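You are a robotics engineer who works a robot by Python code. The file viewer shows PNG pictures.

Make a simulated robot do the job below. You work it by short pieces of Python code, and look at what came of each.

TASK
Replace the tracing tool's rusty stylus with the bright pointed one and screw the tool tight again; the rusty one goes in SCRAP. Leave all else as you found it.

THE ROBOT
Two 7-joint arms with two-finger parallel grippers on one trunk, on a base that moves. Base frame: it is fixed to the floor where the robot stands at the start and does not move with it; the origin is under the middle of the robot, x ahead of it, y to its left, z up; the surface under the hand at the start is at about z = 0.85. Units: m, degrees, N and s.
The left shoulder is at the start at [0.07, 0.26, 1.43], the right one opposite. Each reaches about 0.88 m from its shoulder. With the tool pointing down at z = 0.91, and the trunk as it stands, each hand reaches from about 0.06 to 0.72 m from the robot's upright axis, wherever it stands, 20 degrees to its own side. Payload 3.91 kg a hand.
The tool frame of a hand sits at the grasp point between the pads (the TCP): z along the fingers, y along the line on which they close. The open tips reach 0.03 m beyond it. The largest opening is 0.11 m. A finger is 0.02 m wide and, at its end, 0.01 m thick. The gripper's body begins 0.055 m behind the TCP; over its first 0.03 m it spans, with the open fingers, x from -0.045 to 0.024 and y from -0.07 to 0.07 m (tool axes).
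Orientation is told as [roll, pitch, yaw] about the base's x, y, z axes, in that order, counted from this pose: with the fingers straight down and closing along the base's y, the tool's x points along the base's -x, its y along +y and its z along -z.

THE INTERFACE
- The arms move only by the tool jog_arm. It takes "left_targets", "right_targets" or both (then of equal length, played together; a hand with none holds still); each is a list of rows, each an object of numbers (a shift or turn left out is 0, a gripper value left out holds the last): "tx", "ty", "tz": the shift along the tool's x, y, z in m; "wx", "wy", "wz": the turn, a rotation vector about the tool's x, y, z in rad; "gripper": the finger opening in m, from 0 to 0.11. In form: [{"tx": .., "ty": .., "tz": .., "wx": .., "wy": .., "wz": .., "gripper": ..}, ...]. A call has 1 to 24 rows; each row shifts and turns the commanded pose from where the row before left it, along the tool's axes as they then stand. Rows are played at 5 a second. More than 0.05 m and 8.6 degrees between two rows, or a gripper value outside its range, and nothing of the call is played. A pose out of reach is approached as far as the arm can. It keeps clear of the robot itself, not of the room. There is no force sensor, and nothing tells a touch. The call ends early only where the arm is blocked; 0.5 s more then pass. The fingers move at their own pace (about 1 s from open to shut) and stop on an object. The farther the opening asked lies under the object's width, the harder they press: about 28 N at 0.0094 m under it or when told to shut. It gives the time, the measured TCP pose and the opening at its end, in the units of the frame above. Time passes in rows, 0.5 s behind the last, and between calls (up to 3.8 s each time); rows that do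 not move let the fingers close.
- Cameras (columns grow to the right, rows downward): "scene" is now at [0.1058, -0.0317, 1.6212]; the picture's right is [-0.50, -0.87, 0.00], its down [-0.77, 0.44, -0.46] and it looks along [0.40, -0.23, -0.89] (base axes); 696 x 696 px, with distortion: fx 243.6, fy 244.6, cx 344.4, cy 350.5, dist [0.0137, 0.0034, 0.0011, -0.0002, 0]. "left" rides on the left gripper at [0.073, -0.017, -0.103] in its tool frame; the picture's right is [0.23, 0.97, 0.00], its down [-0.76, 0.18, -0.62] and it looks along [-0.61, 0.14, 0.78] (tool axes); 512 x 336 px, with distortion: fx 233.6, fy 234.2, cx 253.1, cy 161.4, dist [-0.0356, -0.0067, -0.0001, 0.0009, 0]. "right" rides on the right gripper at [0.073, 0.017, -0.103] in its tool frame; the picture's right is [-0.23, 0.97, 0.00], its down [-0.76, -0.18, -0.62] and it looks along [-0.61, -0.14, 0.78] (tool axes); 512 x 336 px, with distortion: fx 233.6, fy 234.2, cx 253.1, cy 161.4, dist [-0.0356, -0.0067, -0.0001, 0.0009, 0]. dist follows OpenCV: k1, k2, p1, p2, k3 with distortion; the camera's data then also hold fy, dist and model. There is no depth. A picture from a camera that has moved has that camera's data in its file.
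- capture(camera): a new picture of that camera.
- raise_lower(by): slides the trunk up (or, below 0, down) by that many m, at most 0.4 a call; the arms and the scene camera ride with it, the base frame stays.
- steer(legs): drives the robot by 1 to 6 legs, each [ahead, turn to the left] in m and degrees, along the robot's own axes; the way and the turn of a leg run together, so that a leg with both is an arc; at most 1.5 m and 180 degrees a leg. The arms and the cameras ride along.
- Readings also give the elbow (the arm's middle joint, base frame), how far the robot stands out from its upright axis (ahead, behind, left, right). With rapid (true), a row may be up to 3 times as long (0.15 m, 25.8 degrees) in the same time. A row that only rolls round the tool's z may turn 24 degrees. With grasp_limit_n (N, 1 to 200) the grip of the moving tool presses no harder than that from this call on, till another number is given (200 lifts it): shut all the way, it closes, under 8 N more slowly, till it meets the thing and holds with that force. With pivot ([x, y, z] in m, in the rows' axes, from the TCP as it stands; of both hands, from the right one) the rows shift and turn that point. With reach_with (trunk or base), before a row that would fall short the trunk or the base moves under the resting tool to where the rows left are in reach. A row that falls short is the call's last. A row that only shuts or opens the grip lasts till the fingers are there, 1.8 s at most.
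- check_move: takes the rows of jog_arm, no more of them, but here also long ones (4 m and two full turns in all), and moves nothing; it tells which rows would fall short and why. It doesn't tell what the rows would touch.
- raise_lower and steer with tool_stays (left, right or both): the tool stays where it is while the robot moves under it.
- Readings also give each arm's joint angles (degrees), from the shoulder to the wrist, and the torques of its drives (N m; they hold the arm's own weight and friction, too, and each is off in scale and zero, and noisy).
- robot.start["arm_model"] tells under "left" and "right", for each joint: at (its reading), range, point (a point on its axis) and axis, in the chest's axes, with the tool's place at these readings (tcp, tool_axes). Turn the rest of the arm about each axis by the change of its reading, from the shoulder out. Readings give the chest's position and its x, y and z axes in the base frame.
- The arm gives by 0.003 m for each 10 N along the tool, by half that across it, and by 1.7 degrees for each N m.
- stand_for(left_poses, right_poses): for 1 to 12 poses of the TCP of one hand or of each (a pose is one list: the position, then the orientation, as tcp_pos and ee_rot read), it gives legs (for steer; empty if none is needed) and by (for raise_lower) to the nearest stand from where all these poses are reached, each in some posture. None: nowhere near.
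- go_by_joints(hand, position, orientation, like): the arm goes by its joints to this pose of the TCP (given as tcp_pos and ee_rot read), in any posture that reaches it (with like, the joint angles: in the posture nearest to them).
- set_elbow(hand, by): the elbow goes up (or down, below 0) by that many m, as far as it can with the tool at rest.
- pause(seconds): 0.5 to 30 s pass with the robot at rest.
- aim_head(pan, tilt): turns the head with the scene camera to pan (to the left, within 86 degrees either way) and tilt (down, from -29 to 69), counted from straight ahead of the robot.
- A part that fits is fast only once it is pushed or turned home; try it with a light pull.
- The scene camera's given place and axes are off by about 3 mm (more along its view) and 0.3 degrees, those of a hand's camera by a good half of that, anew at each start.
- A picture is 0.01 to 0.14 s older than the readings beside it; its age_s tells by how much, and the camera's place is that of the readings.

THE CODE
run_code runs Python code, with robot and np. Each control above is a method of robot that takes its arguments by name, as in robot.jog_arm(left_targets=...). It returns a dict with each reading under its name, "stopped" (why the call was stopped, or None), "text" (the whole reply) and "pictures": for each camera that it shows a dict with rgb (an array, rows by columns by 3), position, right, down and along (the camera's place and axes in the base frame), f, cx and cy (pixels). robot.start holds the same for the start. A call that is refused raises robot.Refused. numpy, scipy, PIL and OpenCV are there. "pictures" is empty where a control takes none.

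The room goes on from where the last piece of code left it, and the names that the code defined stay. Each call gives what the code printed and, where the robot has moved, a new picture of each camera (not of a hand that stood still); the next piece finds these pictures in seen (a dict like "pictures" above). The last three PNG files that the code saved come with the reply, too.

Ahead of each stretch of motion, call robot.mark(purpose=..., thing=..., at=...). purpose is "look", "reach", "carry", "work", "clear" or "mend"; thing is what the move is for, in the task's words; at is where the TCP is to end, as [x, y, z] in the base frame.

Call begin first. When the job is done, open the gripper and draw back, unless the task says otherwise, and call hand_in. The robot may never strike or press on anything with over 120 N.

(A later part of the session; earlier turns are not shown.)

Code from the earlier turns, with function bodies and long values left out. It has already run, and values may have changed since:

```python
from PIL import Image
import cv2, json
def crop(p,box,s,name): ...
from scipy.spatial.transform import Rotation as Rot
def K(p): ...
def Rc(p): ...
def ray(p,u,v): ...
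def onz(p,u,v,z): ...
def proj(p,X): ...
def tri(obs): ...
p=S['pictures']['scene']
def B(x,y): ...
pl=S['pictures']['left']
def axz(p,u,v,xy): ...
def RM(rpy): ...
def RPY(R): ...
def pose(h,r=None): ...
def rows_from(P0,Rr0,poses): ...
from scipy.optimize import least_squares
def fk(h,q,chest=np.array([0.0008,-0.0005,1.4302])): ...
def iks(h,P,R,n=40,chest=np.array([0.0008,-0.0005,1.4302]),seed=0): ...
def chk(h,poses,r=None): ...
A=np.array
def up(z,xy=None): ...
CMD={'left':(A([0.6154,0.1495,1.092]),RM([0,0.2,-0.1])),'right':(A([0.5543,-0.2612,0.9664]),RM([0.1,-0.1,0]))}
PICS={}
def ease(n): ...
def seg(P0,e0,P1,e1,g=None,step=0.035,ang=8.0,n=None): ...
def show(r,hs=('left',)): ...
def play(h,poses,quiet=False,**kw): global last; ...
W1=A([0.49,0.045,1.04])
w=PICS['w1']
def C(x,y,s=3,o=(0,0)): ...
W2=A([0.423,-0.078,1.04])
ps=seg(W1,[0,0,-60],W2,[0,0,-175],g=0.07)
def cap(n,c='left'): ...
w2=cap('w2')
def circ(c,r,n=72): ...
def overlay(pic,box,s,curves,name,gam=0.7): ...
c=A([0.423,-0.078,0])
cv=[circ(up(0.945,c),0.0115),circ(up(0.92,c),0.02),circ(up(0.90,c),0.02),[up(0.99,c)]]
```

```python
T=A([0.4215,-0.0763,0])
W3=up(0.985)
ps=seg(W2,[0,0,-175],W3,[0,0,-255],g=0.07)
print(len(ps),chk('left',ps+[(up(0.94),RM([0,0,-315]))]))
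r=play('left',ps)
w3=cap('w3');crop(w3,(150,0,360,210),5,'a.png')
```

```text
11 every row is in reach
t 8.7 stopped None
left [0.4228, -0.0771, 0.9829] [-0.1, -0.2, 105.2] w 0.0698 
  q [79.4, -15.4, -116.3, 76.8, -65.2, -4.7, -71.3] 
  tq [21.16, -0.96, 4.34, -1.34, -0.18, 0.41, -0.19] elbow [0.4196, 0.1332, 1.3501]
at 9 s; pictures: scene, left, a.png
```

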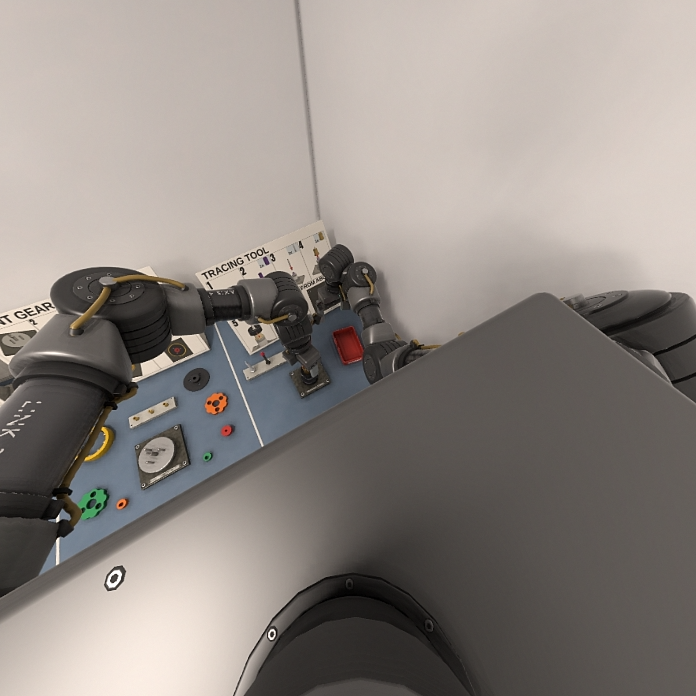

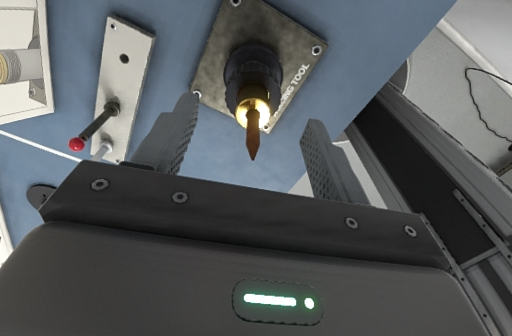

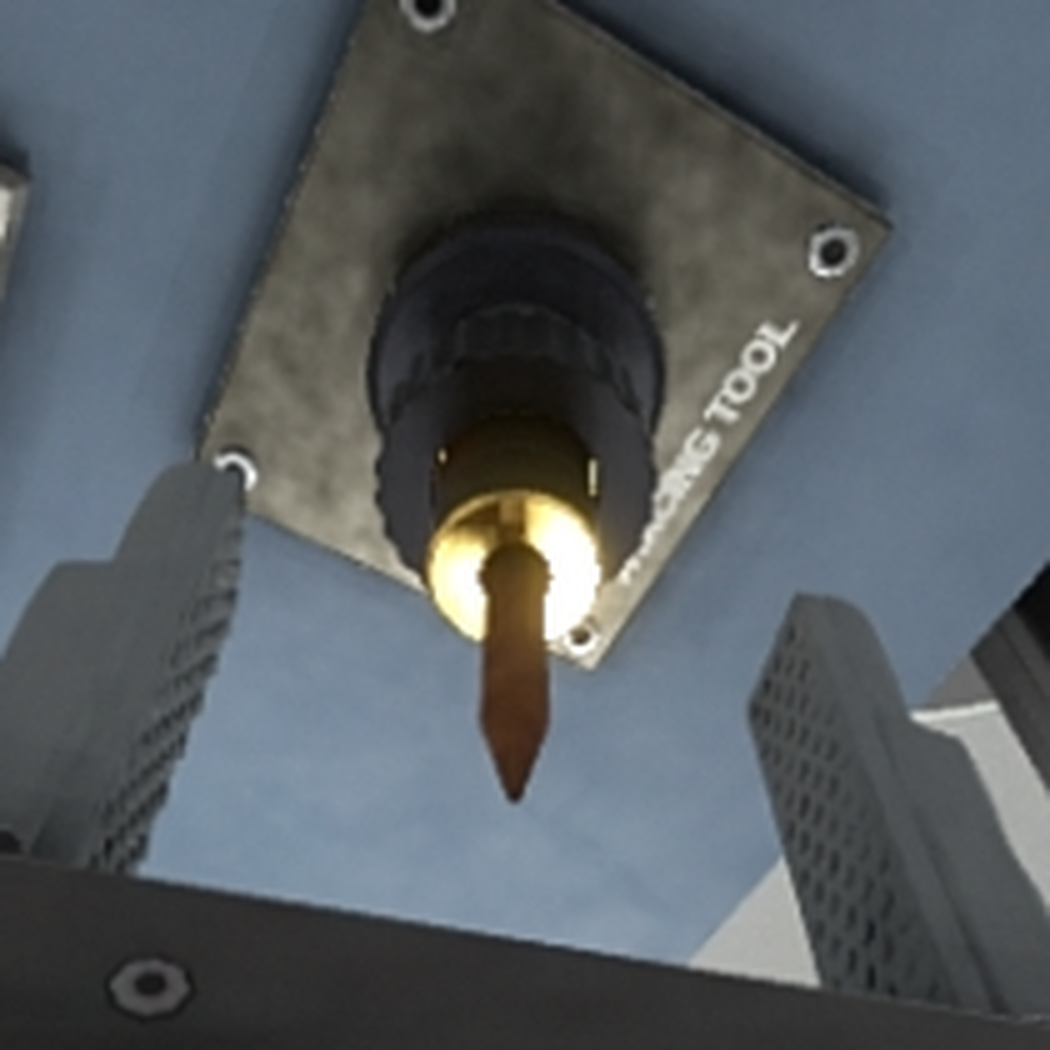

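```python
def dark(pic,u,v,rad=2.2):
    g=pic['rgb'].astype(float).mean(2)
    s=8;x0,y0=int(round(u))-6,int(round(v))-6
    gp=np.pad(g,8,mode='edge')[y0+8:y0+21,x0+8:x0+21]
    G=cv2.resize(gp,None,fx=s,fy=s,interpolation=cv2.INTER_CUBIC)
    yy,xx=np.mgrid[:G.shape[0],:G.shape[1]];xx=x0+(xx+.5)/s-.5;yy=y0+(yy+.5)/s-.5
    for _ in range(5):
        m=(xx-u)**2+(yy-v)**2<rad**2
        lo,hi=G[m].min(),np.percentile(G[m],80);wt=np.clip((lo+hi)/2-G,0,None)*m
        u,v=(wt*xx).sum()/wt.sum(),(wt*yy).sum()/wt.sum()
    return u,v
OBS=[]
def add(pn,name,uv,d=False,sig=0.3):
    if d: uv=dark(PICS[pn],*uv)
    OBS.append((pn,name,A(uv,float),sig))
for n,q in dict(b1=(588,267),b3=(309,294),b4=(405,123),hole=(719,371),rs1=(929,119),rs2=(709,422)).items(): add('w1',n,C(*q),True,0.2)
add('w1','ball',C(176,761,8,(250,30)));add('w1','btip',C(520,478,8,(250,30)),sig=.5);add('w1','rtip',C(112,874,8,(80,50)),sig=.6);add('w1','brass',C(316,622,8,(80,50)),sig=.4)
for n,q in dict(b1=(660,17),b2=(906,106),b3=(825,306),b4=(614,241)).items(): add('w2',n,C(*q),True,0.2)
add('w2','rtip',C(437,820,8,(195,10)),sig=.5);add('w2','brass',C(444,605,8,(195,10)),sig=.4)
for n,q in dict(b2=(428,5),b3=(833,251),b4=(580,636)).items(): add('w3',n,C(*q,5,(150,0)),True,0.3)
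add('w3','rtip',C(514,798,5,(150,0)),sig=.5);add('w3','brass',C(515,573,5,(150,0)),sig=.4)
add('w3','hole',(124,58.5),True);add('w3','rs2',(114.5,27),True);add('w3','ball',(76.5,144),sig=.5)
def adj(pic,m,e=None):
    q=dict(pic);R=Rc(pic);o=A(pic['position'],float)
    o=o+R@m[:3];R=R@Rot.from_rotvec(m[3:]).as_matrix()
    if e is not None:
        tcp=A(pic['position'])+Rc(pic)[:,2]*0.127
        dR=Rot.from_rotvec(e[3:]).as_matrix();o=tcp+dR@(o-tcp)+e[:3];R=dR@R
    q['position']=o;q['right'],q['down'],q['along']=R.T;return q
def BA(verbose=True):
    global MNT,PTS,PE
    pn=sorted({o[0] for o in OBS});names=sorted({o[1] for o in OBS})
    X0={}
    for n in names:
        ob=[(PICS[o[0]],*o[2]) for o in OBS if o[1]==n]
        if len(ob)>1: X0[n]=tri(ob)[0]
    names=list(X0)
    ob=[o for o in OBS if o[1] in X0]
    def unpack(x): return x[:6],{k:x[6+6*i:12+6*i] for i,k in enumerate(pn)},{k:x[6+6*len(pn)+3*i:9+6*len(pn)+3*i] for i,k in enumerate(names)}
    def f(x):
        m,e,X=unpack(x);cams={k:adj(PICS[k],m,e[k]) for k in pn}
        r=[(proj(cams[o[0]],X[o[1]])[0]-o[2])/o[3] for o in ob]
        r+=[m[:3]/0.0015,m[3:]/0.003]+[np.r_[e[k][:3]/0.0004,e[k][3:]/0.002] for k in pn]
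        return np.concatenate(r)
    x0=np.r_[np.zeros(6+6*len(pn)),np.concatenate([X0[n] for n in names])]
    r=least_squares(f,x0,x_scale=0.001,loss='soft_l1',f_scale=2)
    MNT,PE,PTS=unpack(r.x);sd=unpack(np.sqrt(np.diag(np.linalg.inv(r.jac.T@r.jac))))
    if verbose:
        print('cost',r.cost,'mount',MNT*1000,'+-',sd[0]*1000)
        for k in pn: print(k,(PE[k]*1000).round(1))
        for n in names: print(n,PTS[n],(sd[2][n]*1000).round(1))
        rr=r.fun[:2*len(ob)].reshape(-1,2)
        print([(o[0],o[1],x.round(1)) for o,x in zip(ob,rr) if abs(x).max()>2])
BA()
def cam(n): return adj(PICS[n],MNT,PE.get(n))
```

```text
cost 6.282827486508437 mount [ 1.6669 -0.9612 -0.7483 -3.1038  1.5899 -0.5763] +- [0.6044 1.1552 1.3174 2.1458 2.3684 2.434 ]
w1 [ 0.1 -0.   0.  -0.2 -0.9  1.2]
w2 [ 0.   0.2 -0.2  0.2  0.5 -0.9]
w3 [-0.2 -0.2  0.2  0.2  0.1  0.2]
b1 [ 0.4635 -0.0307  0.8556] [0.4 0.4 2.5]
b2 [ 0.464  -0.1238  0.8567] [0.5 0.7 2.7]
b3 [ 0.3813 -0.1239  0.8564] [0.6 0.7 2.5]
b4 [ 0.3805 -0.0313  0.8553] [0.5 0.4 2.4]
ball [0.5385 0.0241 0.9259] [0.7 0.6 2.1]
brass [ 0.4224 -0.0778  0.9399] [0.4 0.5 2. ]
hole [ 0.5376 -0.0322  0.8508] [0.7 0.5 2.4]
rs2 [ 0.5529 -0.0561  0.854 ] [0.8 0.6 2.4]
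rtip [ 0.4224 -0.078   0.9904] [0.4 0.5 1.9]
[]
at 9 s; pictures: none, as the robot has not moved
```

```python
T=A([0.4223,-0.0776,0])
cv=[circ(up(0.9399),0.0125),circ(up(0.9145),0.0215),circ(up(0.894),0.0215),[up(0.9904)],circ(up(0.9145),0.0128)]
i1=overlay(cam('w1'),(90,70,180,170),8,cv,None,0.55);i3=overlay(cam('w3'),(210,35,300,135),8,cv,None,0.55)
Image.fromarray(np.hstack([i1,i3])).save('a.png')
P,R=pose('left')
def tl(pts,P=P,R=R): return P+A(pts)@R.T
cv=[tl([[0.01,s*0.035,-0.03],[0.01,s*0.035,0.03],[-0.01,s*0.035,0.03],[-0.01,s*0.035,-0.03]]) for s in (-1,1)]+[tl([[0.024,y,-0.055] for y in np.linspace(-.07,.07,9)])]
overlay(cam('w3'),(130,70,390,240),5,cv,'b.png');
```

```text
at 9 s; pictures: a.png, b.png
```

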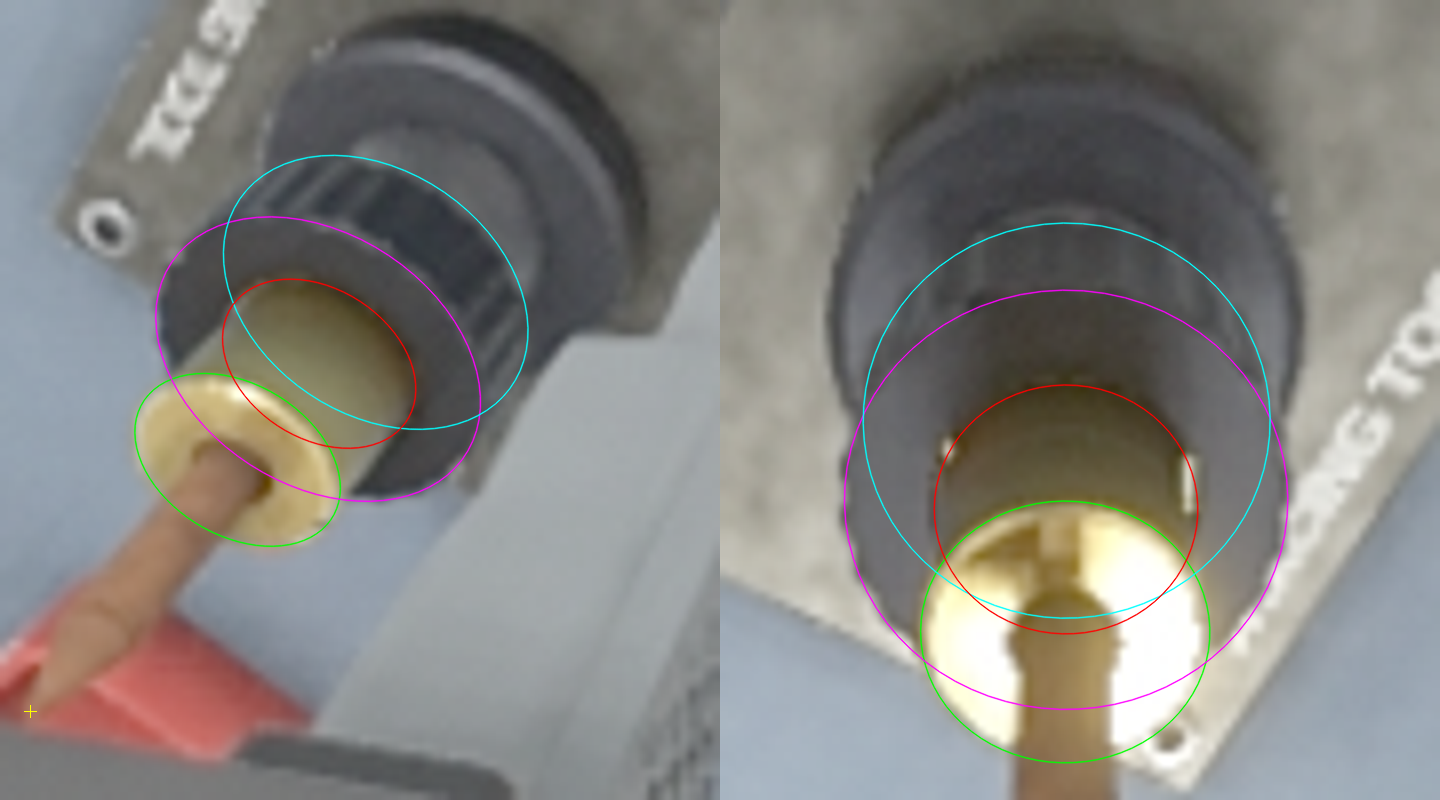

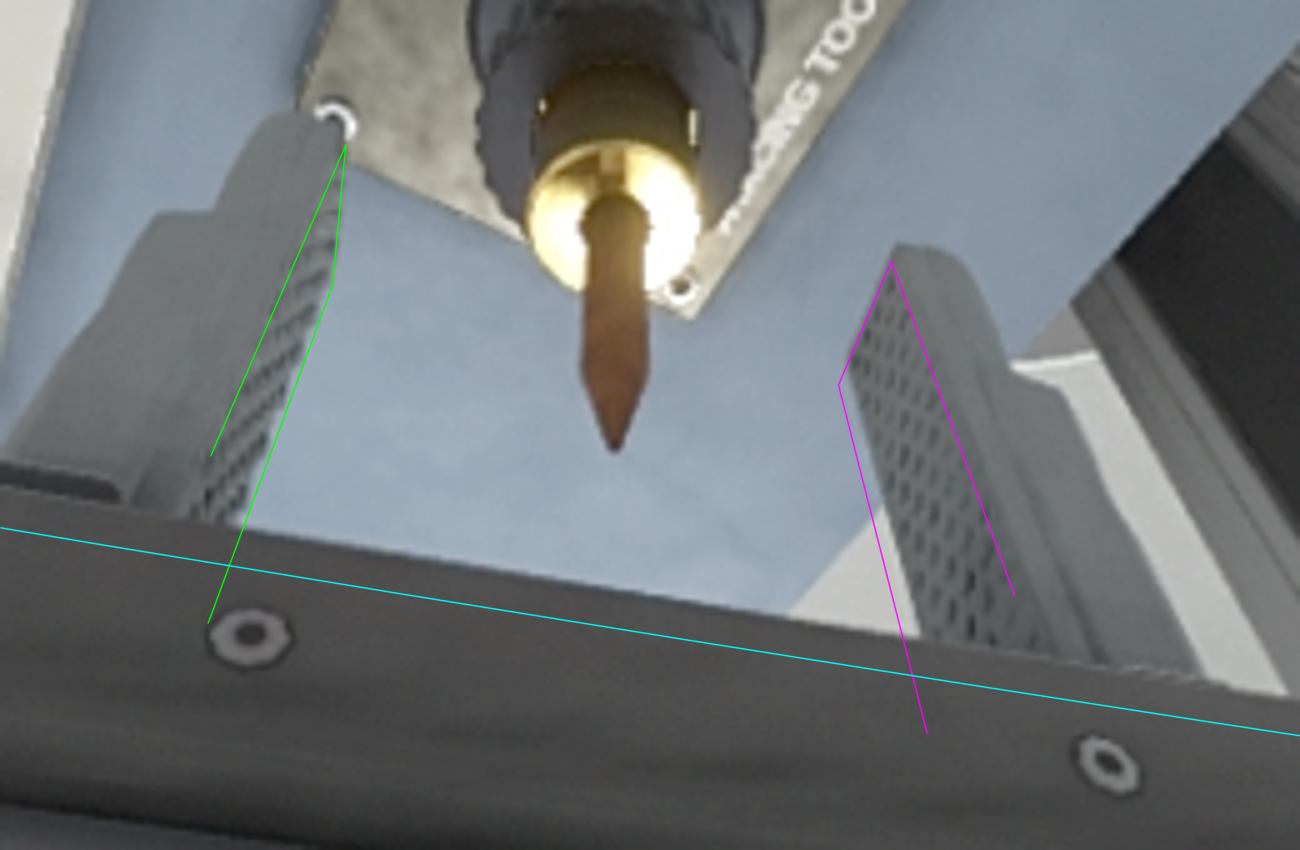

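```python
P,R=pose('left')
CT=dict(w3);CT['position']=R.T@(A(w3['position'])-P);M=R.T@Rc(w3);CT['right'],CT['down'],CT['along']=M.T
print(CT['position'],M.T)
crop(w3,(160,80,220,140),14,'a.png');crop(w3,(285,105,345,165),14,'b.png')
im=np.hstack([A(Image.open('a.png')),A(Image.open('b.png'))]);Image.fromarray(im).save('a.png')
crop(pl,(125,75,185,135),14,'c.png');crop(pl,(320,115,380,175),14,'b.png')
im=np.hstack([A(Image.open('c.png')),A(Image.open('b.png'))]);Image.fromarray(im).save('b.png')
import os;os.remove('c.png')
```

```text
[ 0.0727 -0.018  -0.103 ] [[ 0.2259  0.9742 -0.0003]
 [-0.7611  0.1763 -0.6242]
 [-0.608   0.1412  0.7813]]
at 9 s; pictures: a.png, b.png
```

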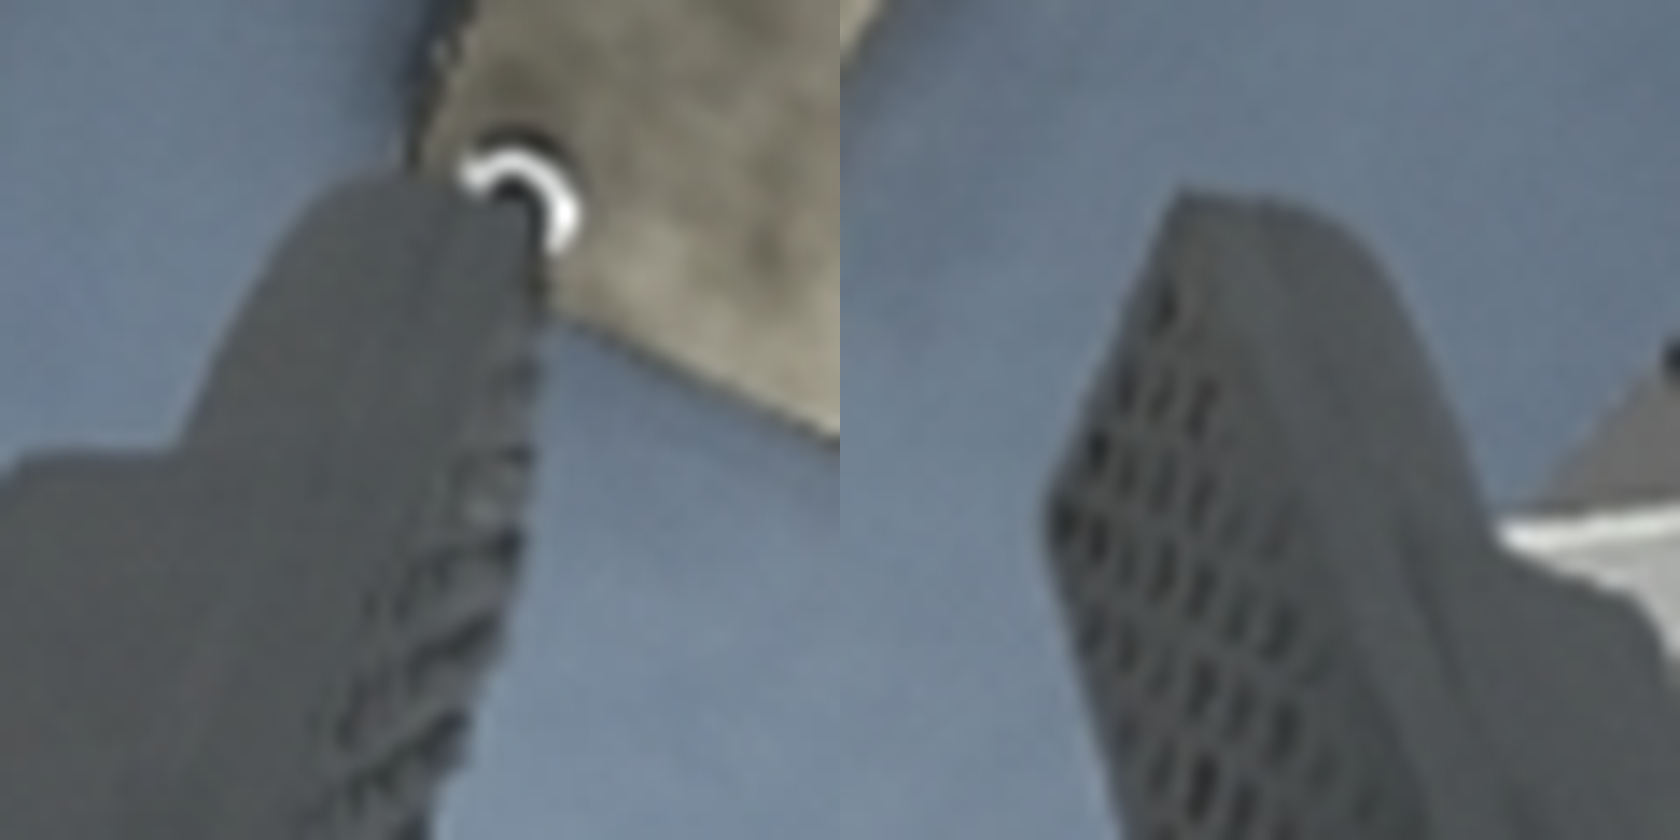

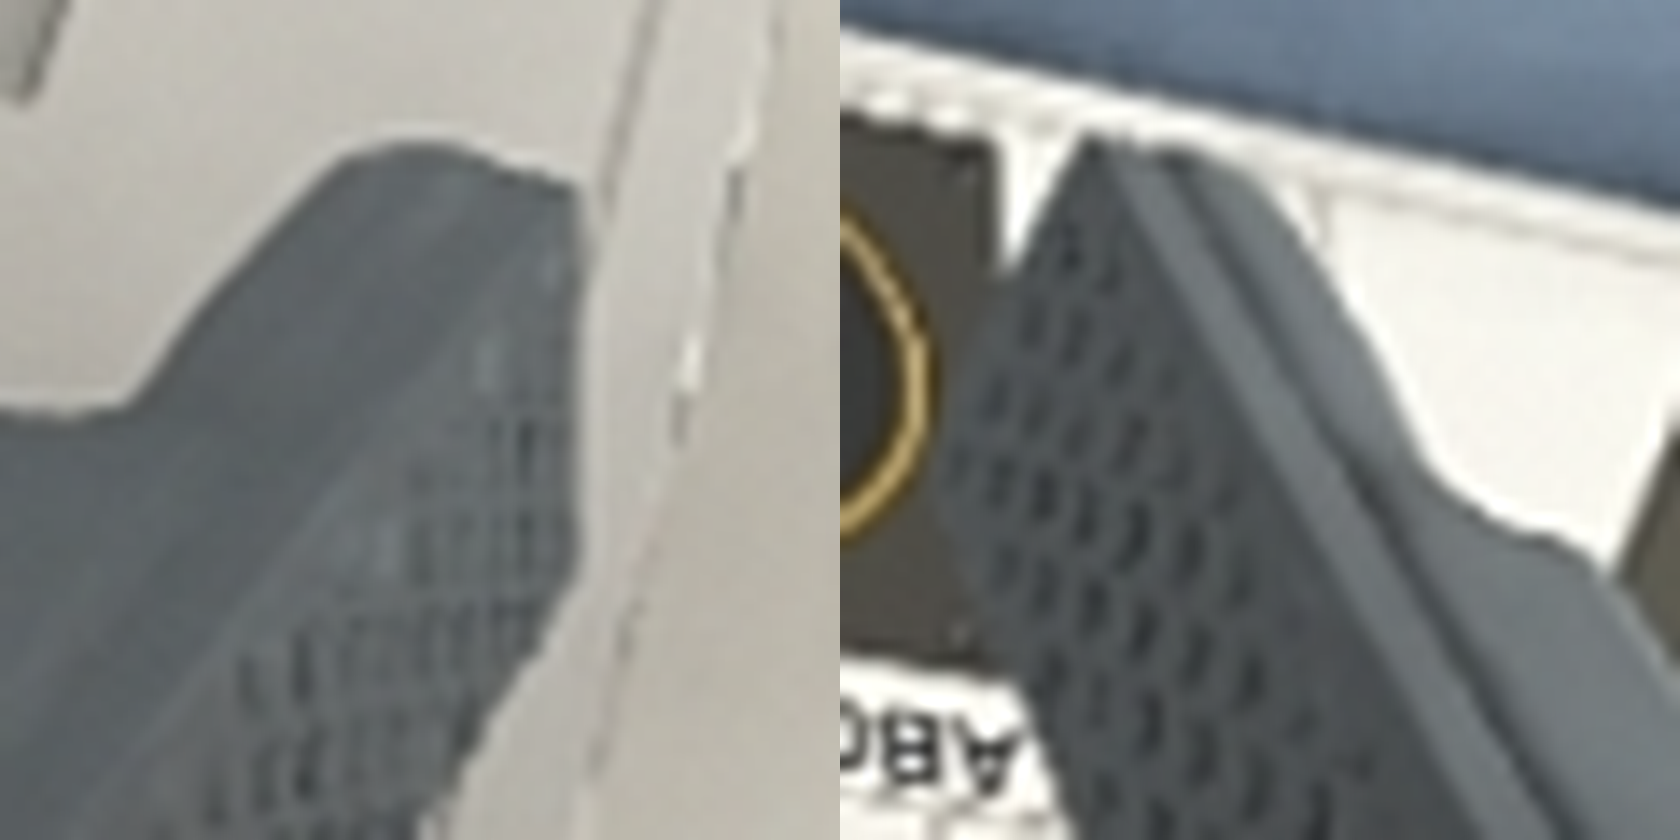

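```python
FO=[(1,-1,0.11,C(583,187,14,(125,75))),(-1,-1,0.11,C(580,565,14,(125,75))),(1,1,0.11,C(1088-840,130,14,(320,115))),(-1,1,0.11,C(930-840,485,14,(320,115))),
    (1,1,0.0698,C(1180-840,185,14,(285,105))),(-1,1,0.0698,C(1040-840,520,14,(285,105))),(-1,-1,0.0698,C(527,560,14,(160,80)))]
CT['position']=A([0.0728,-0.0175,-0.1028])
def BA(verbose=True):
    global MNT,PTS,PE,FP
    pn=sorted({o[0] for o in OBS});names=sorted({o[1] for o in OBS})
    X0={}
    for n in names:
        ob=[(PICS[o[0]],*o[2]) for o in OBS if o[1]==n]
        if len(ob)>1: X0[n]=tri(ob)[0]
    names=list(X0)
    ob=[o for o in OBS if o[1] in X0]
    def unpack(x): return x[:6],{k:x[6+6*i:12+6*i] for i,k in enumerate(pn)},{k:x[6+6*len(pn)+3*i:9+6*len(pn)+3*i] for i,k in enumerate(names)},x[-3:]
    def f(x):
        m,e,X,fp=unpack(x);cams={k:adj(PICS[k],m,e[k]) for k in pn}
        r=[(proj(cams[o[0]],X[o[1]])[0]-o[2])/o[3] for o in ob]
        ct=adj(CT,m)
        r+=[(proj(ct,[sx*(0.01+fp[0]),sy*(wd/2+fp[1]),0.03+fp[2]])[0]-uv)/0.6 for sx,sy,wd,uv in FO]
        r+=[fp/A([0.001,0.0005,0.0005]),m[:3]/0.0015,m[3:]/0.003]+[np.r_[e[k][:3]/0.0004,e[k][3:]/0.002] for k in pn]
        return np.concatenate(r)
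    x0=np.r_[np.zeros(6+6*len(pn)),np.concatenate([X0[n] for n in names]),0,0,0]
    r=least_squares(f,x0,x_scale=0.001,loss='soft_l1',f_scale=2)
    MNT,PE,PTS,FP=unpack(r.x);sd=unpack(np.sqrt(np.diag(np.linalg.inv(r.jac.T@r.jac))))
    if verbose:
        print('cost',r.cost,'mount',(MNT*1000).round(1),'+-',(sd[0]*1000).round(1),'finger',FP*1000)
        for k in pn: print(k,(PE[k]*1000).round(1))
        for n in names: print(n,PTS[n],(sd[2][n]*1000).round(1))
        rr=r.fun[:2*len(ob)].reshape(-1,2)
        print([(o[0],o[1],x.round(1)) for o,x in zip(ob,rr) if abs(x).max()>2], r.fun[2*len(ob):2*len(ob)+2*len(FO)].round(1))
BA()
```

```text
cost 21.716314524806492 mount [ 0.8  2.3 -1.8 -2.2  0.8 -0.6] +- [0.4 0.5 0.9 2.1 2.1 2. ] finger [-0.5597  0.4979  0.2743]
w1 [-0.1 -0.1 -0.1 -0.  -0.7  1.1]
w2 [ 0.8  0.2 -0.4  0.2 -0.7 -1.1]
w3 [-0.6 -0.2  0.6  0.3  0.6 -0.2]
b1 [ 0.463  -0.0306  0.8628] [0.4 0.4 1.4]
b2 [ 0.4635 -0.1221  0.8641] [0.5 0.5 1.8]
b3 [ 0.3822 -0.1222  0.8637] [0.6 0.5 1.5]
b4 [ 0.3814 -0.0312  0.8625] [0.5 0.4 1.3]
ball [0.537  0.0232 0.9318] [0.6 0.5 1.1]
brass [ 0.4226 -0.0769  0.9459] [0.4 0.4 1. ]
hole [ 0.5361 -0.0321  0.8579] [0.6 0.5 1.4]
rs2 [ 0.5511 -0.0556  0.8611] [0.7 0.5 1.4]
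rtip [ 0.4227 -0.0772  0.9955] [0.5 0.4 0.9]
[] [-0.  -0.5  0.1  0.6 -0.1  0.9 -0.8 -3.6  0.1  0.6  0.1 -0.1 -0.2  3. ]
at 9 s; pictures: none, as the robot has not moved
```

```python
def fix(h,dp=(0,0,0),dw=(0,0,0)):
    P,R=CMD[h];CMD[h]=(P+A(dp),Rot.from_rotvec(np.radians(dw)).as_matrix()@R)
fix('left',(0.0008,-0.0008,-0.0017),(0.05,-0.2,0))
T=A([0.4226,-0.077,0])
ps=seg(CMD['left'][0],[0,0,-255],up(0.9435),[0,0,-315],g=0.062)
print(len(ps),chk('left',ps))
robot.mark(purpose='reach',thing="tracing tool's nut",at=list(up(0.9435)))
r=play('left',ps)
w4=cap('w4')
cv=[circ(up(0.9459),0.0122),circ(up(0.921),0.0211),circ(up(0.901),0.0211)]
overlay(cam('w4'),(150,20,360,210),5,cv,'a.png');
```

```text
9 every row is in reach
t 10.9 stopped None
left [0.4217, -0.0781, 0.9435] [0.2, 0.1, 45.0] w 0.0617 
  q [74.7, -16.4, -118.9, 70.6, -62.4, -5.9, -135.6] 
  tq [21.02, -4.11, 2.92, -2.09, -0.05, 0.49, 0.01] elbow [0.4109, 0.1268, 1.3188]
at 11 s; pictures: scene, left, a.png
```

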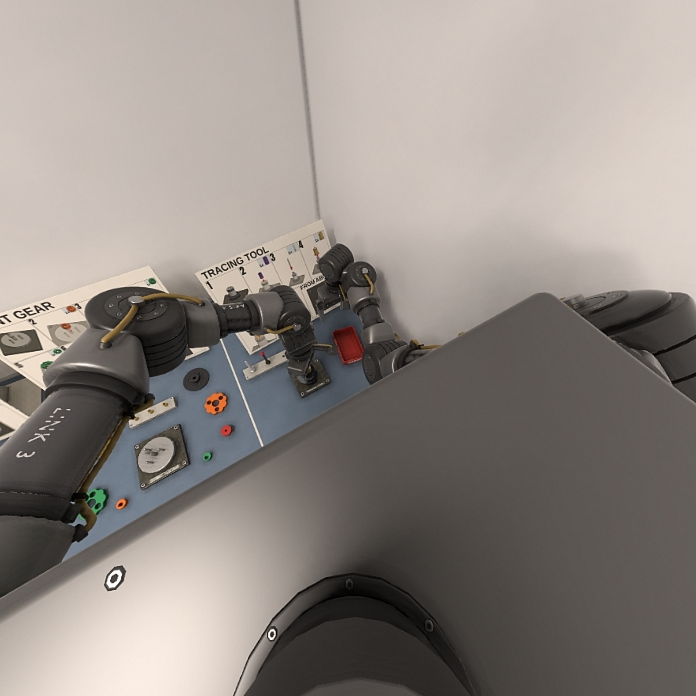

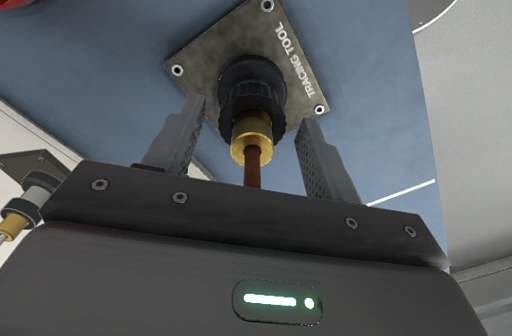

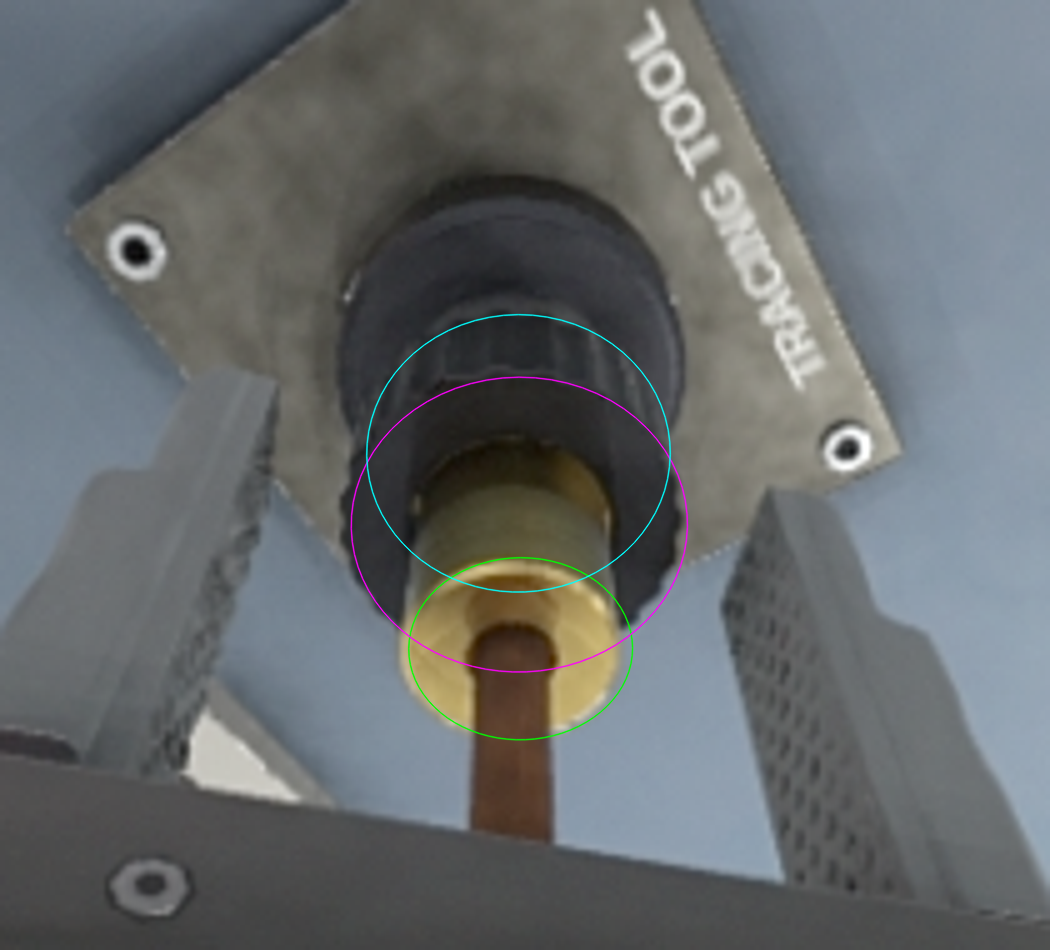

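```python
add('w4','b2',C(136,250,5,(150,20)),True,0.2);add('w4','b4',C(846,448,5,(150,20)),True,0.2);add('w4','b3',(267.3,5),True,0.2)
add('w4','brass',C(511,648,5,(150,20)),sig=.4)
FO+= [(1,-1,0.0617,C(278,380,5,(150,20))),(1,1,0.0617,C(769,486,5,(150,20)))]
FO=[f for f in FO if f[0]==1]
BA()
def truepose(n):
    c=cam(n);ct=adj(CT,MNT);R=Rc(c)@Rc(ct).T;return c['position']-R@ct['position'],R
for n in ('w1','w2','w3','w4'): P,R=truepose(n);print(n,P,RPY(R))
zb=PTS['brass'][2];c=PTS['brass']
cv=[circ(up(zb,c),0.0122),circ(up(zb-0.0255,c),0.0211),circ(up(zb-0.046,c),0.0211)]
overlay(cam('w4'),(190,50,320,180),7,cv,'a.png',0.5);
```

```text
cost 15.347316494878019 mount [ 1.4  0.5 -1.8 -3.4  0.7  0.1] +- [0.4 0.8 0.9 2.1 1.9 1.9] finger [1.3671 0.2787 0.1756]
w1 [ 0.2 -0.1 -0.  -0.5 -1.   1.8]
w2 [ 0.3  0.2 -0.2  0.2 -0.2 -1.4]
w3 [-0.4 -0.2  0.3  0.4  0.3 -1.5]
w4 [-0.1  0.1 -0.  -0.   0.1  1.9]
b1 [ 0.4634 -0.0308  0.859 ] [0.3 0.4 1.6]
b2 [ 0.4637 -0.1235  0.8594] [0.4 0.4 1.6]
b3 [ 0.3819 -0.1229  0.8606] [0.4 0.5 1.6]
b4 [ 0.381  -0.0312  0.8588] [0.4 0.4 1.5]
ball [0.5382 0.0236 0.9286] [0.6 0.5 1.4]
brass [ 0.4225 -0.0775  0.9428] [0.3 0.3 1.3]
hole [ 0.5372 -0.0324  0.854 ] [0.5 0.4 1.6]
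rs2 [ 0.5524 -0.0562  0.8572] [0.6 0.5 1.6]
rtip [ 0.4225 -0.0777  0.9929] [0.4 0.4 1.2]
[] [-1.3 -0.8  0.1  0.7 -0.1  0.3  1.1  0.4 -0.9 -0.2]
w1 [0.4894 0.0446 1.0398] [  0.3536  -0.0783 -59.647 ]
w2 [ 0.4232 -0.0793  1.0391] [  -0.0732    0.2141 -175.137 ]
w3 [ 0.4228 -0.077   0.9834] [ -0.0894  -0.2241 105.1164]
w4 [ 0.4225 -0.078   0.9434] [ 0.2371  0.1152 45.1661]
at 11 s; pictures: a.png
```

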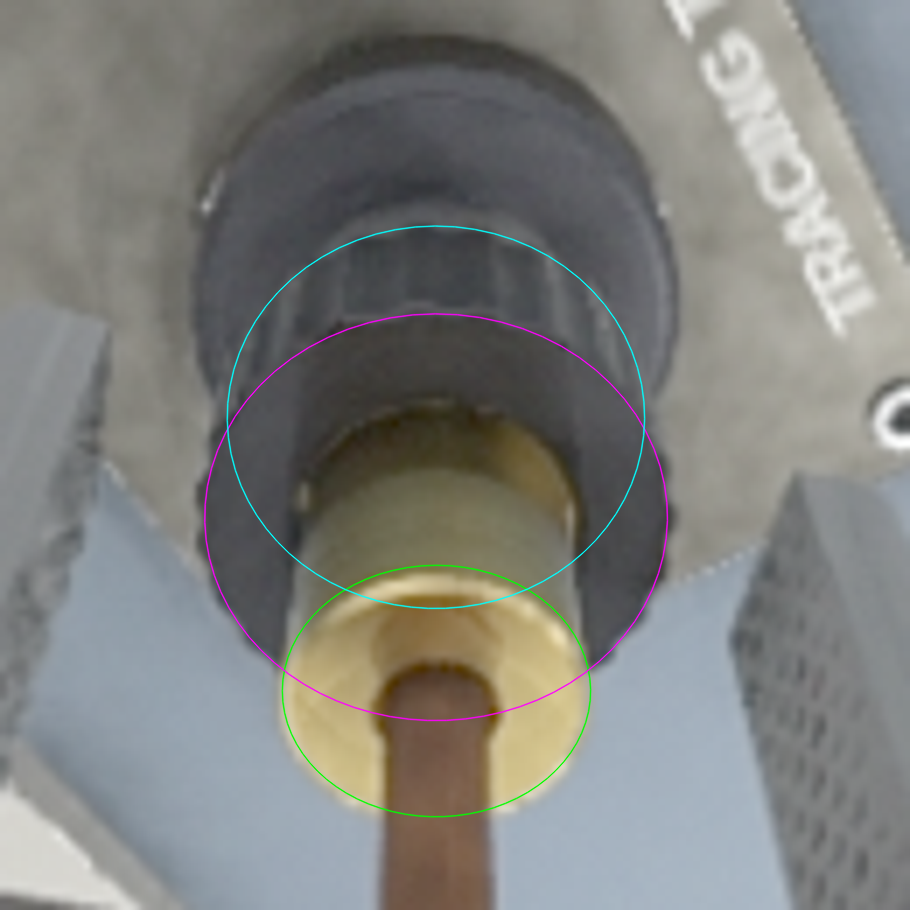

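```python
T=A([0.4225,-0.0775,0])
fix('left',(-0.0003,-0.0008,0))
YAW=-315.;Z=0.941
def roll(y0,y1,z0,z1,c=None,g=None,per=22.):
    n=int(np.ceil(abs(y1-y0)/per))
    if n>=2:n+=1
    return [(up(z0+(z1-z0)*s,c),RM([0,0,y0+(y1-y0)*s]),g) for s in ease(n)]
robot.mark(purpose='work',thing="tracing tool's nut (unscrew)",at=list(up(Z)))
r=play('left',[(up(Z),RM([0,0,YAW]),0.052),(up(Z),RM([0,0,YAW]),0.0)])
g1=cap('g1')
try:
    r=play('left',roll(YAW,YAW+90,Z,Z+0.0005));YAW+=90;Z+=0.0005
except robot.Refused as e:
    print('refused',e)
g2=cap('g2')
Image.fromarray(np.hstack([overlay(g,(180,40,330,190),5,[],None,0.55) for g in (g1,g2)])).save('a.png')
```

```text
t 12.1 stopped None
left [0.4235, -0.0762, 0.9412] [0.2, 0.2, 45.1] w 0.0418 
  q [74.6, -16.3, -119.1, 70.4, -62.2, -5.9, -135.9] 
  tq [20.37, -3.03, 3.46, -0.67, -0.33, 0.72, 0.08] elbow [0.4079, 0.1276, 1.3159]
t 13.7 stopped None
left [0.4212, -0.0775, 0.9421] [0.1, 0.1, 135.1] w 0.0418 
  q [65.8, -12.9, -102.6, 66.5, -74.0, -18.7, -55.5] 
  tq [21.34, -4.27, 3.62, -0.62, -0.02, 0.11, -0.12] elbow [0.3947, 0.1453, 1.2757]
at 14 s; pictures: scene, left, a.png
```

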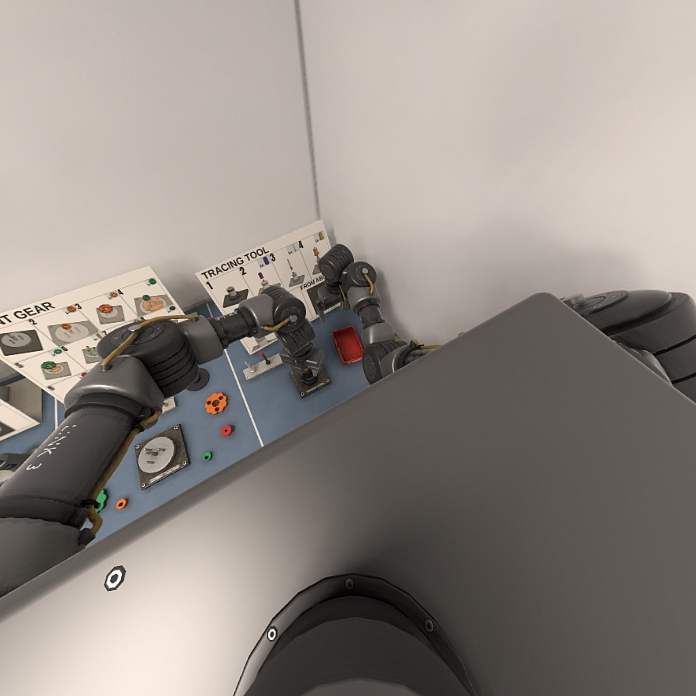

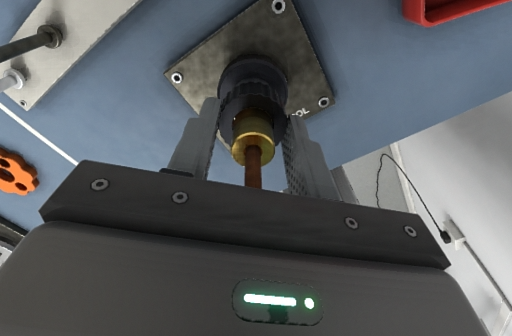

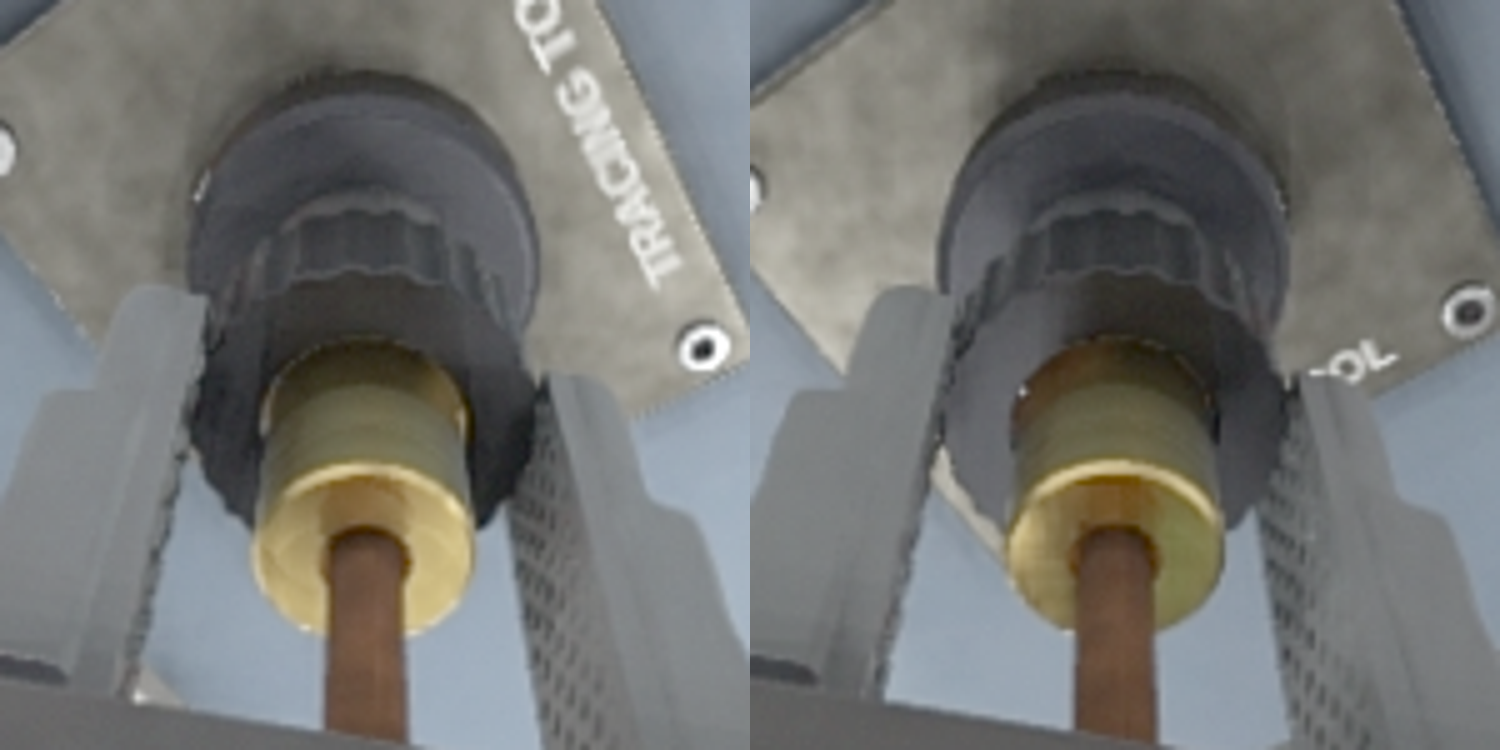

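```python
ps=roll(YAW,-15,Z,Z+0.002);print(chk('left',ps))
r=play('left',ps);YAW=-15;Z+=0.002
g3=cap('g3')
Image.fromarray(np.hstack([overlay(g,(180,40,330,190),5,[],None,0.55) for g in (g1,g3)])).save('a.png')
```

```text
every row is in reach
t 16.4 stopped None
left [0.4228, -0.077, 0.9418] [0.1, -0.1, -14.7] w 0.0418 
  q [64.4, -12.7, -99.7, 66.0, -76.0, -21.3, 153.5] 
  tq [21.71, -2.93, 2.39, -0.53, -0.84, 0.35, -0.18] elbow [0.3943, 0.1466, 1.2693]
at 16 s; pictures: scene, left, a.png
```

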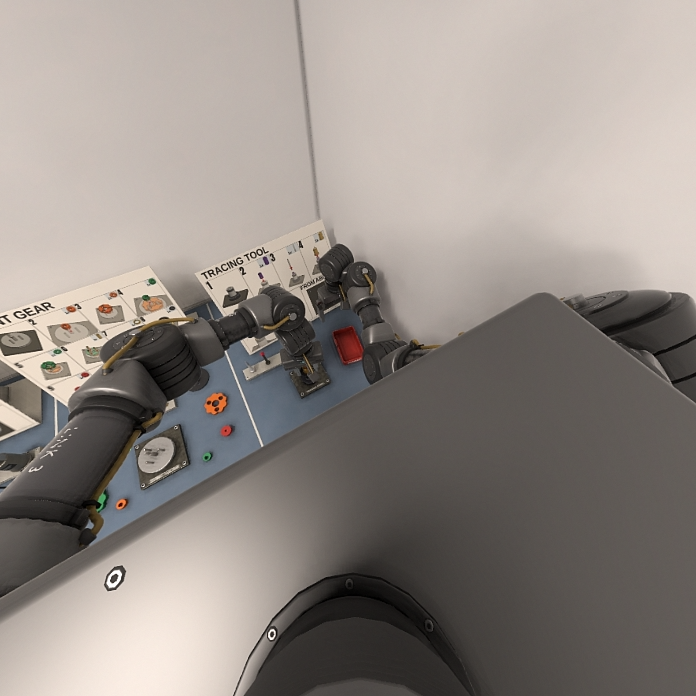

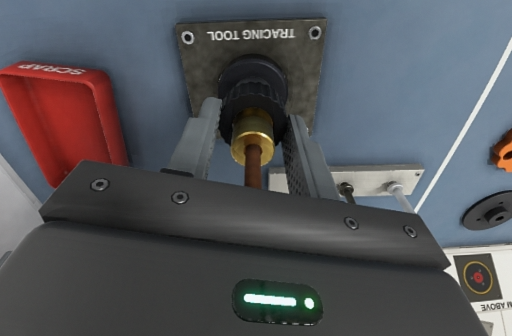

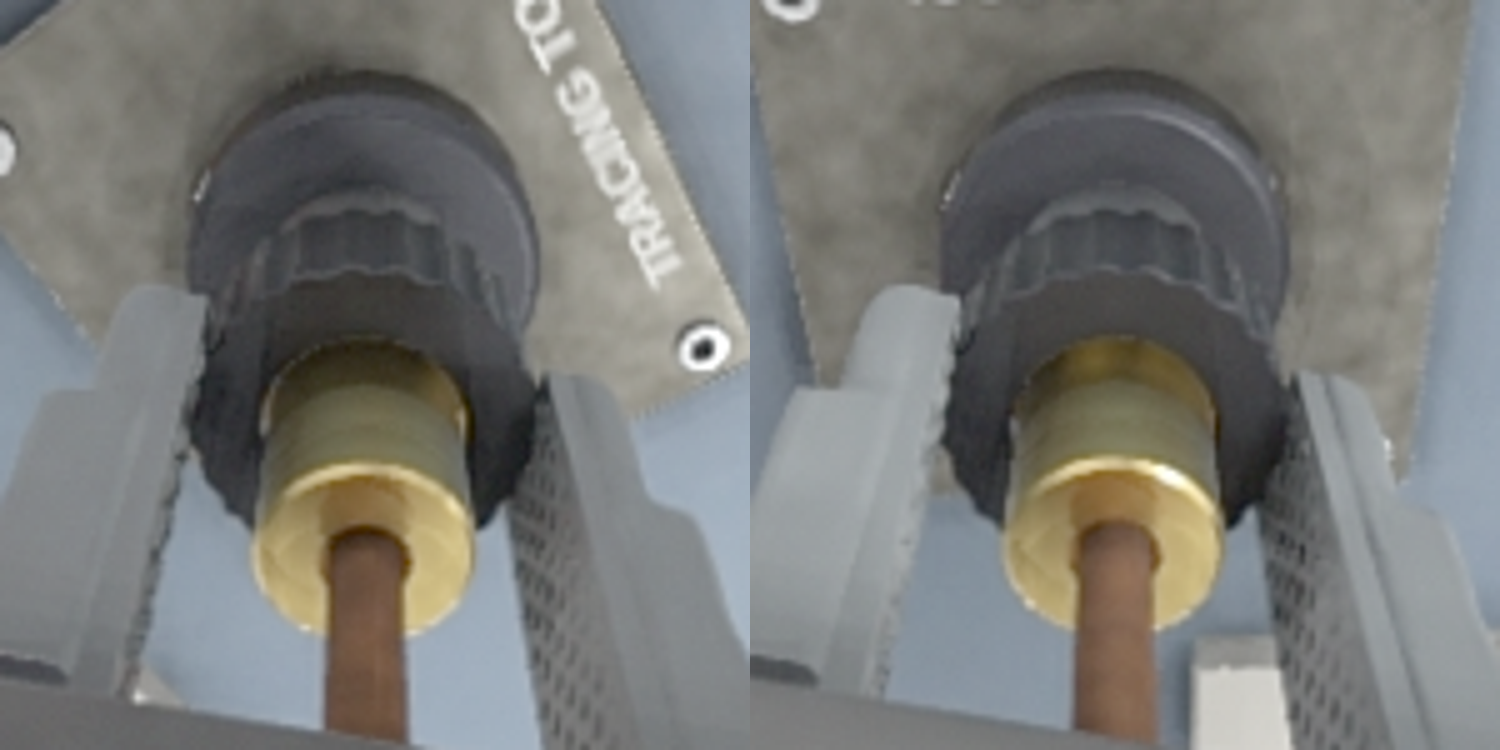

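```python
def findscrews(n,names=('b1','b2','b3','b4')):
    c=adj(PICS[n],MNT);out=[]
    for k in names:
        uv=proj(c,PTS[k])[0]
        if not(2<uv[0]<508 and 3<uv[1]<160): continue
        g=PICS[n]['rgb'].astype(float).mean(2)
        best=None
        for du in range(-2,3):
            for dv in range(-2,3):
                u,v=uv[0]+du,uv[1]+dv
                a=np.linspace(0,2*np.pi,16,endpoint=False)
                rad=0.0037*234/((PTS[k]-c['position'])@c['along'])
                ring=cv2.remap(g.astype(np.float32),(u+rad*np.cos(a)).astype(np.float32)[None],(v+rad*np.sin(a)).astype(np.float32)[None],cv2.INTER_LINEAR,borderMode=cv2.BORDER_REPLICATE)
                s=np.percentile(ring,25)-g[int(round(v)),int(round(u))]
                if best is None or s>best[0]: best=(s,u,v)
        if best[0]>50: out.append((k,A(dark(PICS[n],best[1],best[2]))))
    return out
def locate(n,extra=()):
    ob=findscrews(n)+list(extra)
    def f(e):
        c=adj(PICS[n],MNT,e)
        return np.concatenate([(proj(c,PTS[k])[0]-uv)/0.2 for k,uv in ob]+[e[:3]/0.0007,e[3:]/0.002])
    r=least_squares(f,np.zeros(6),x_scale=0.001);PE[n]=r.x
    P,R=truepose(n);print(n,[k for k,_ in ob],P,RPY(R).round(2),'cost %.1f'%r.cost);return P,R
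for n in ('w4','g1','g2','g3'): locate(n)
```

```text
w4 ['b2', 'b3', 'b4'] [ 0.4225 -0.0779  0.9433] [ 0.25  0.1  45.17] cost 1.0
g1 ['b2', 'b3', 'b4'] [ 0.4241 -0.0773  0.9407] [ 0.29  0.1  45.21] cost 46.1
g2 ['b1', 'b2', 'b3'] [ 0.4223 -0.0758  0.9417] [  0.26   0.07 135.3 ] cost 23.6
g3 ['b3', 'b4'] [ 0.4249 -0.0774  0.9399] [ -0.03  -0.09 -14.27] cost 23.7
at 16 s; pictures: none, as the robot has not moved
```

```python
tiles=[]
for n in ('w4','g1','g2','g3'):
    row=[]
    c=adj(PICS[n],MNT)
    for k,uv in findscrews(n):
        print(n,k,uv.round(2),(proj(c,PTS[k])[0]-uv).round(2))
        x0,y0=int(uv[0])-10,int(uv[1])-10
        im=A(Image.fromarray(PICS[n]['rgb']).crop((x0,y0,x0+20,y0+20)).resize((240,240),Image.BICUBIC)).copy()
        cv2.drawMarker(im,tuple(int(x) for x in ((uv-[x0,y0]+.5)*12)),(0,255,0),cv2.MARKER_CROSS,10,1);row.append(im)
    while len(row)<3: row.append(np.zeros((240,240,3),np.uint8))
    tiles.append(np.hstack(row))
    print(PICS[n]['position'],Rc(PICS[n]).T.round(4).ravel())
Image.fromarray(np.vstack(tiles)).save('a.png')
```

```text
w4 b2 [176.97  69.94] [0.32 0.25]
w4 b3 [267.39   6.75] [-0.12 -0.01]
w4 b4 [319.21 109.57] [ 0.19 -0.13]
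[ 0.384  -0.1421  1.0463] [-0.8491  0.5283  0.0047  0.4155  0.6623  0.6234  0.3262  0.5313 -0.7819]
g1 b2 [177.12  70.14] [-1.72 -0.95]
g1 b3 [269.73   3.75] [-3.6   1.24]
g1 b4 [320.25 109.58] [-1.32 -0.51]
[ 0.3837 -0.1405  1.0449] [-0.8496  0.5274  0.0034  0.4143  0.6633  0.6232  0.3264  0.5309 -0.782 ]
g2 b1 [176.83  78.27] [-1.78 -1.61]
g2 b2 [279.71   5.09] [-3.03 -0.7 ]
g2 b3 [322.57 102.53] [-1.08 -0.94]
[ 0.485  -0.1155  1.0452] [-0.5255 -0.8508  0.0032 -0.6639  0.4124  0.6238 -0.532   0.3257 -0.7816]
g3 b3 [186.57  35.7 ] [1.63 1.48]
g3 b4 [315.95  31.48] [-1.45 -0.18]
[ 0.3492 -0.0763  1.0457] [ 0.0275  0.9996  0.0003  0.7811 -0.0216  0.624   0.6238 -0.0169 -0.7814]
at 16 s; pictures: a.png
```

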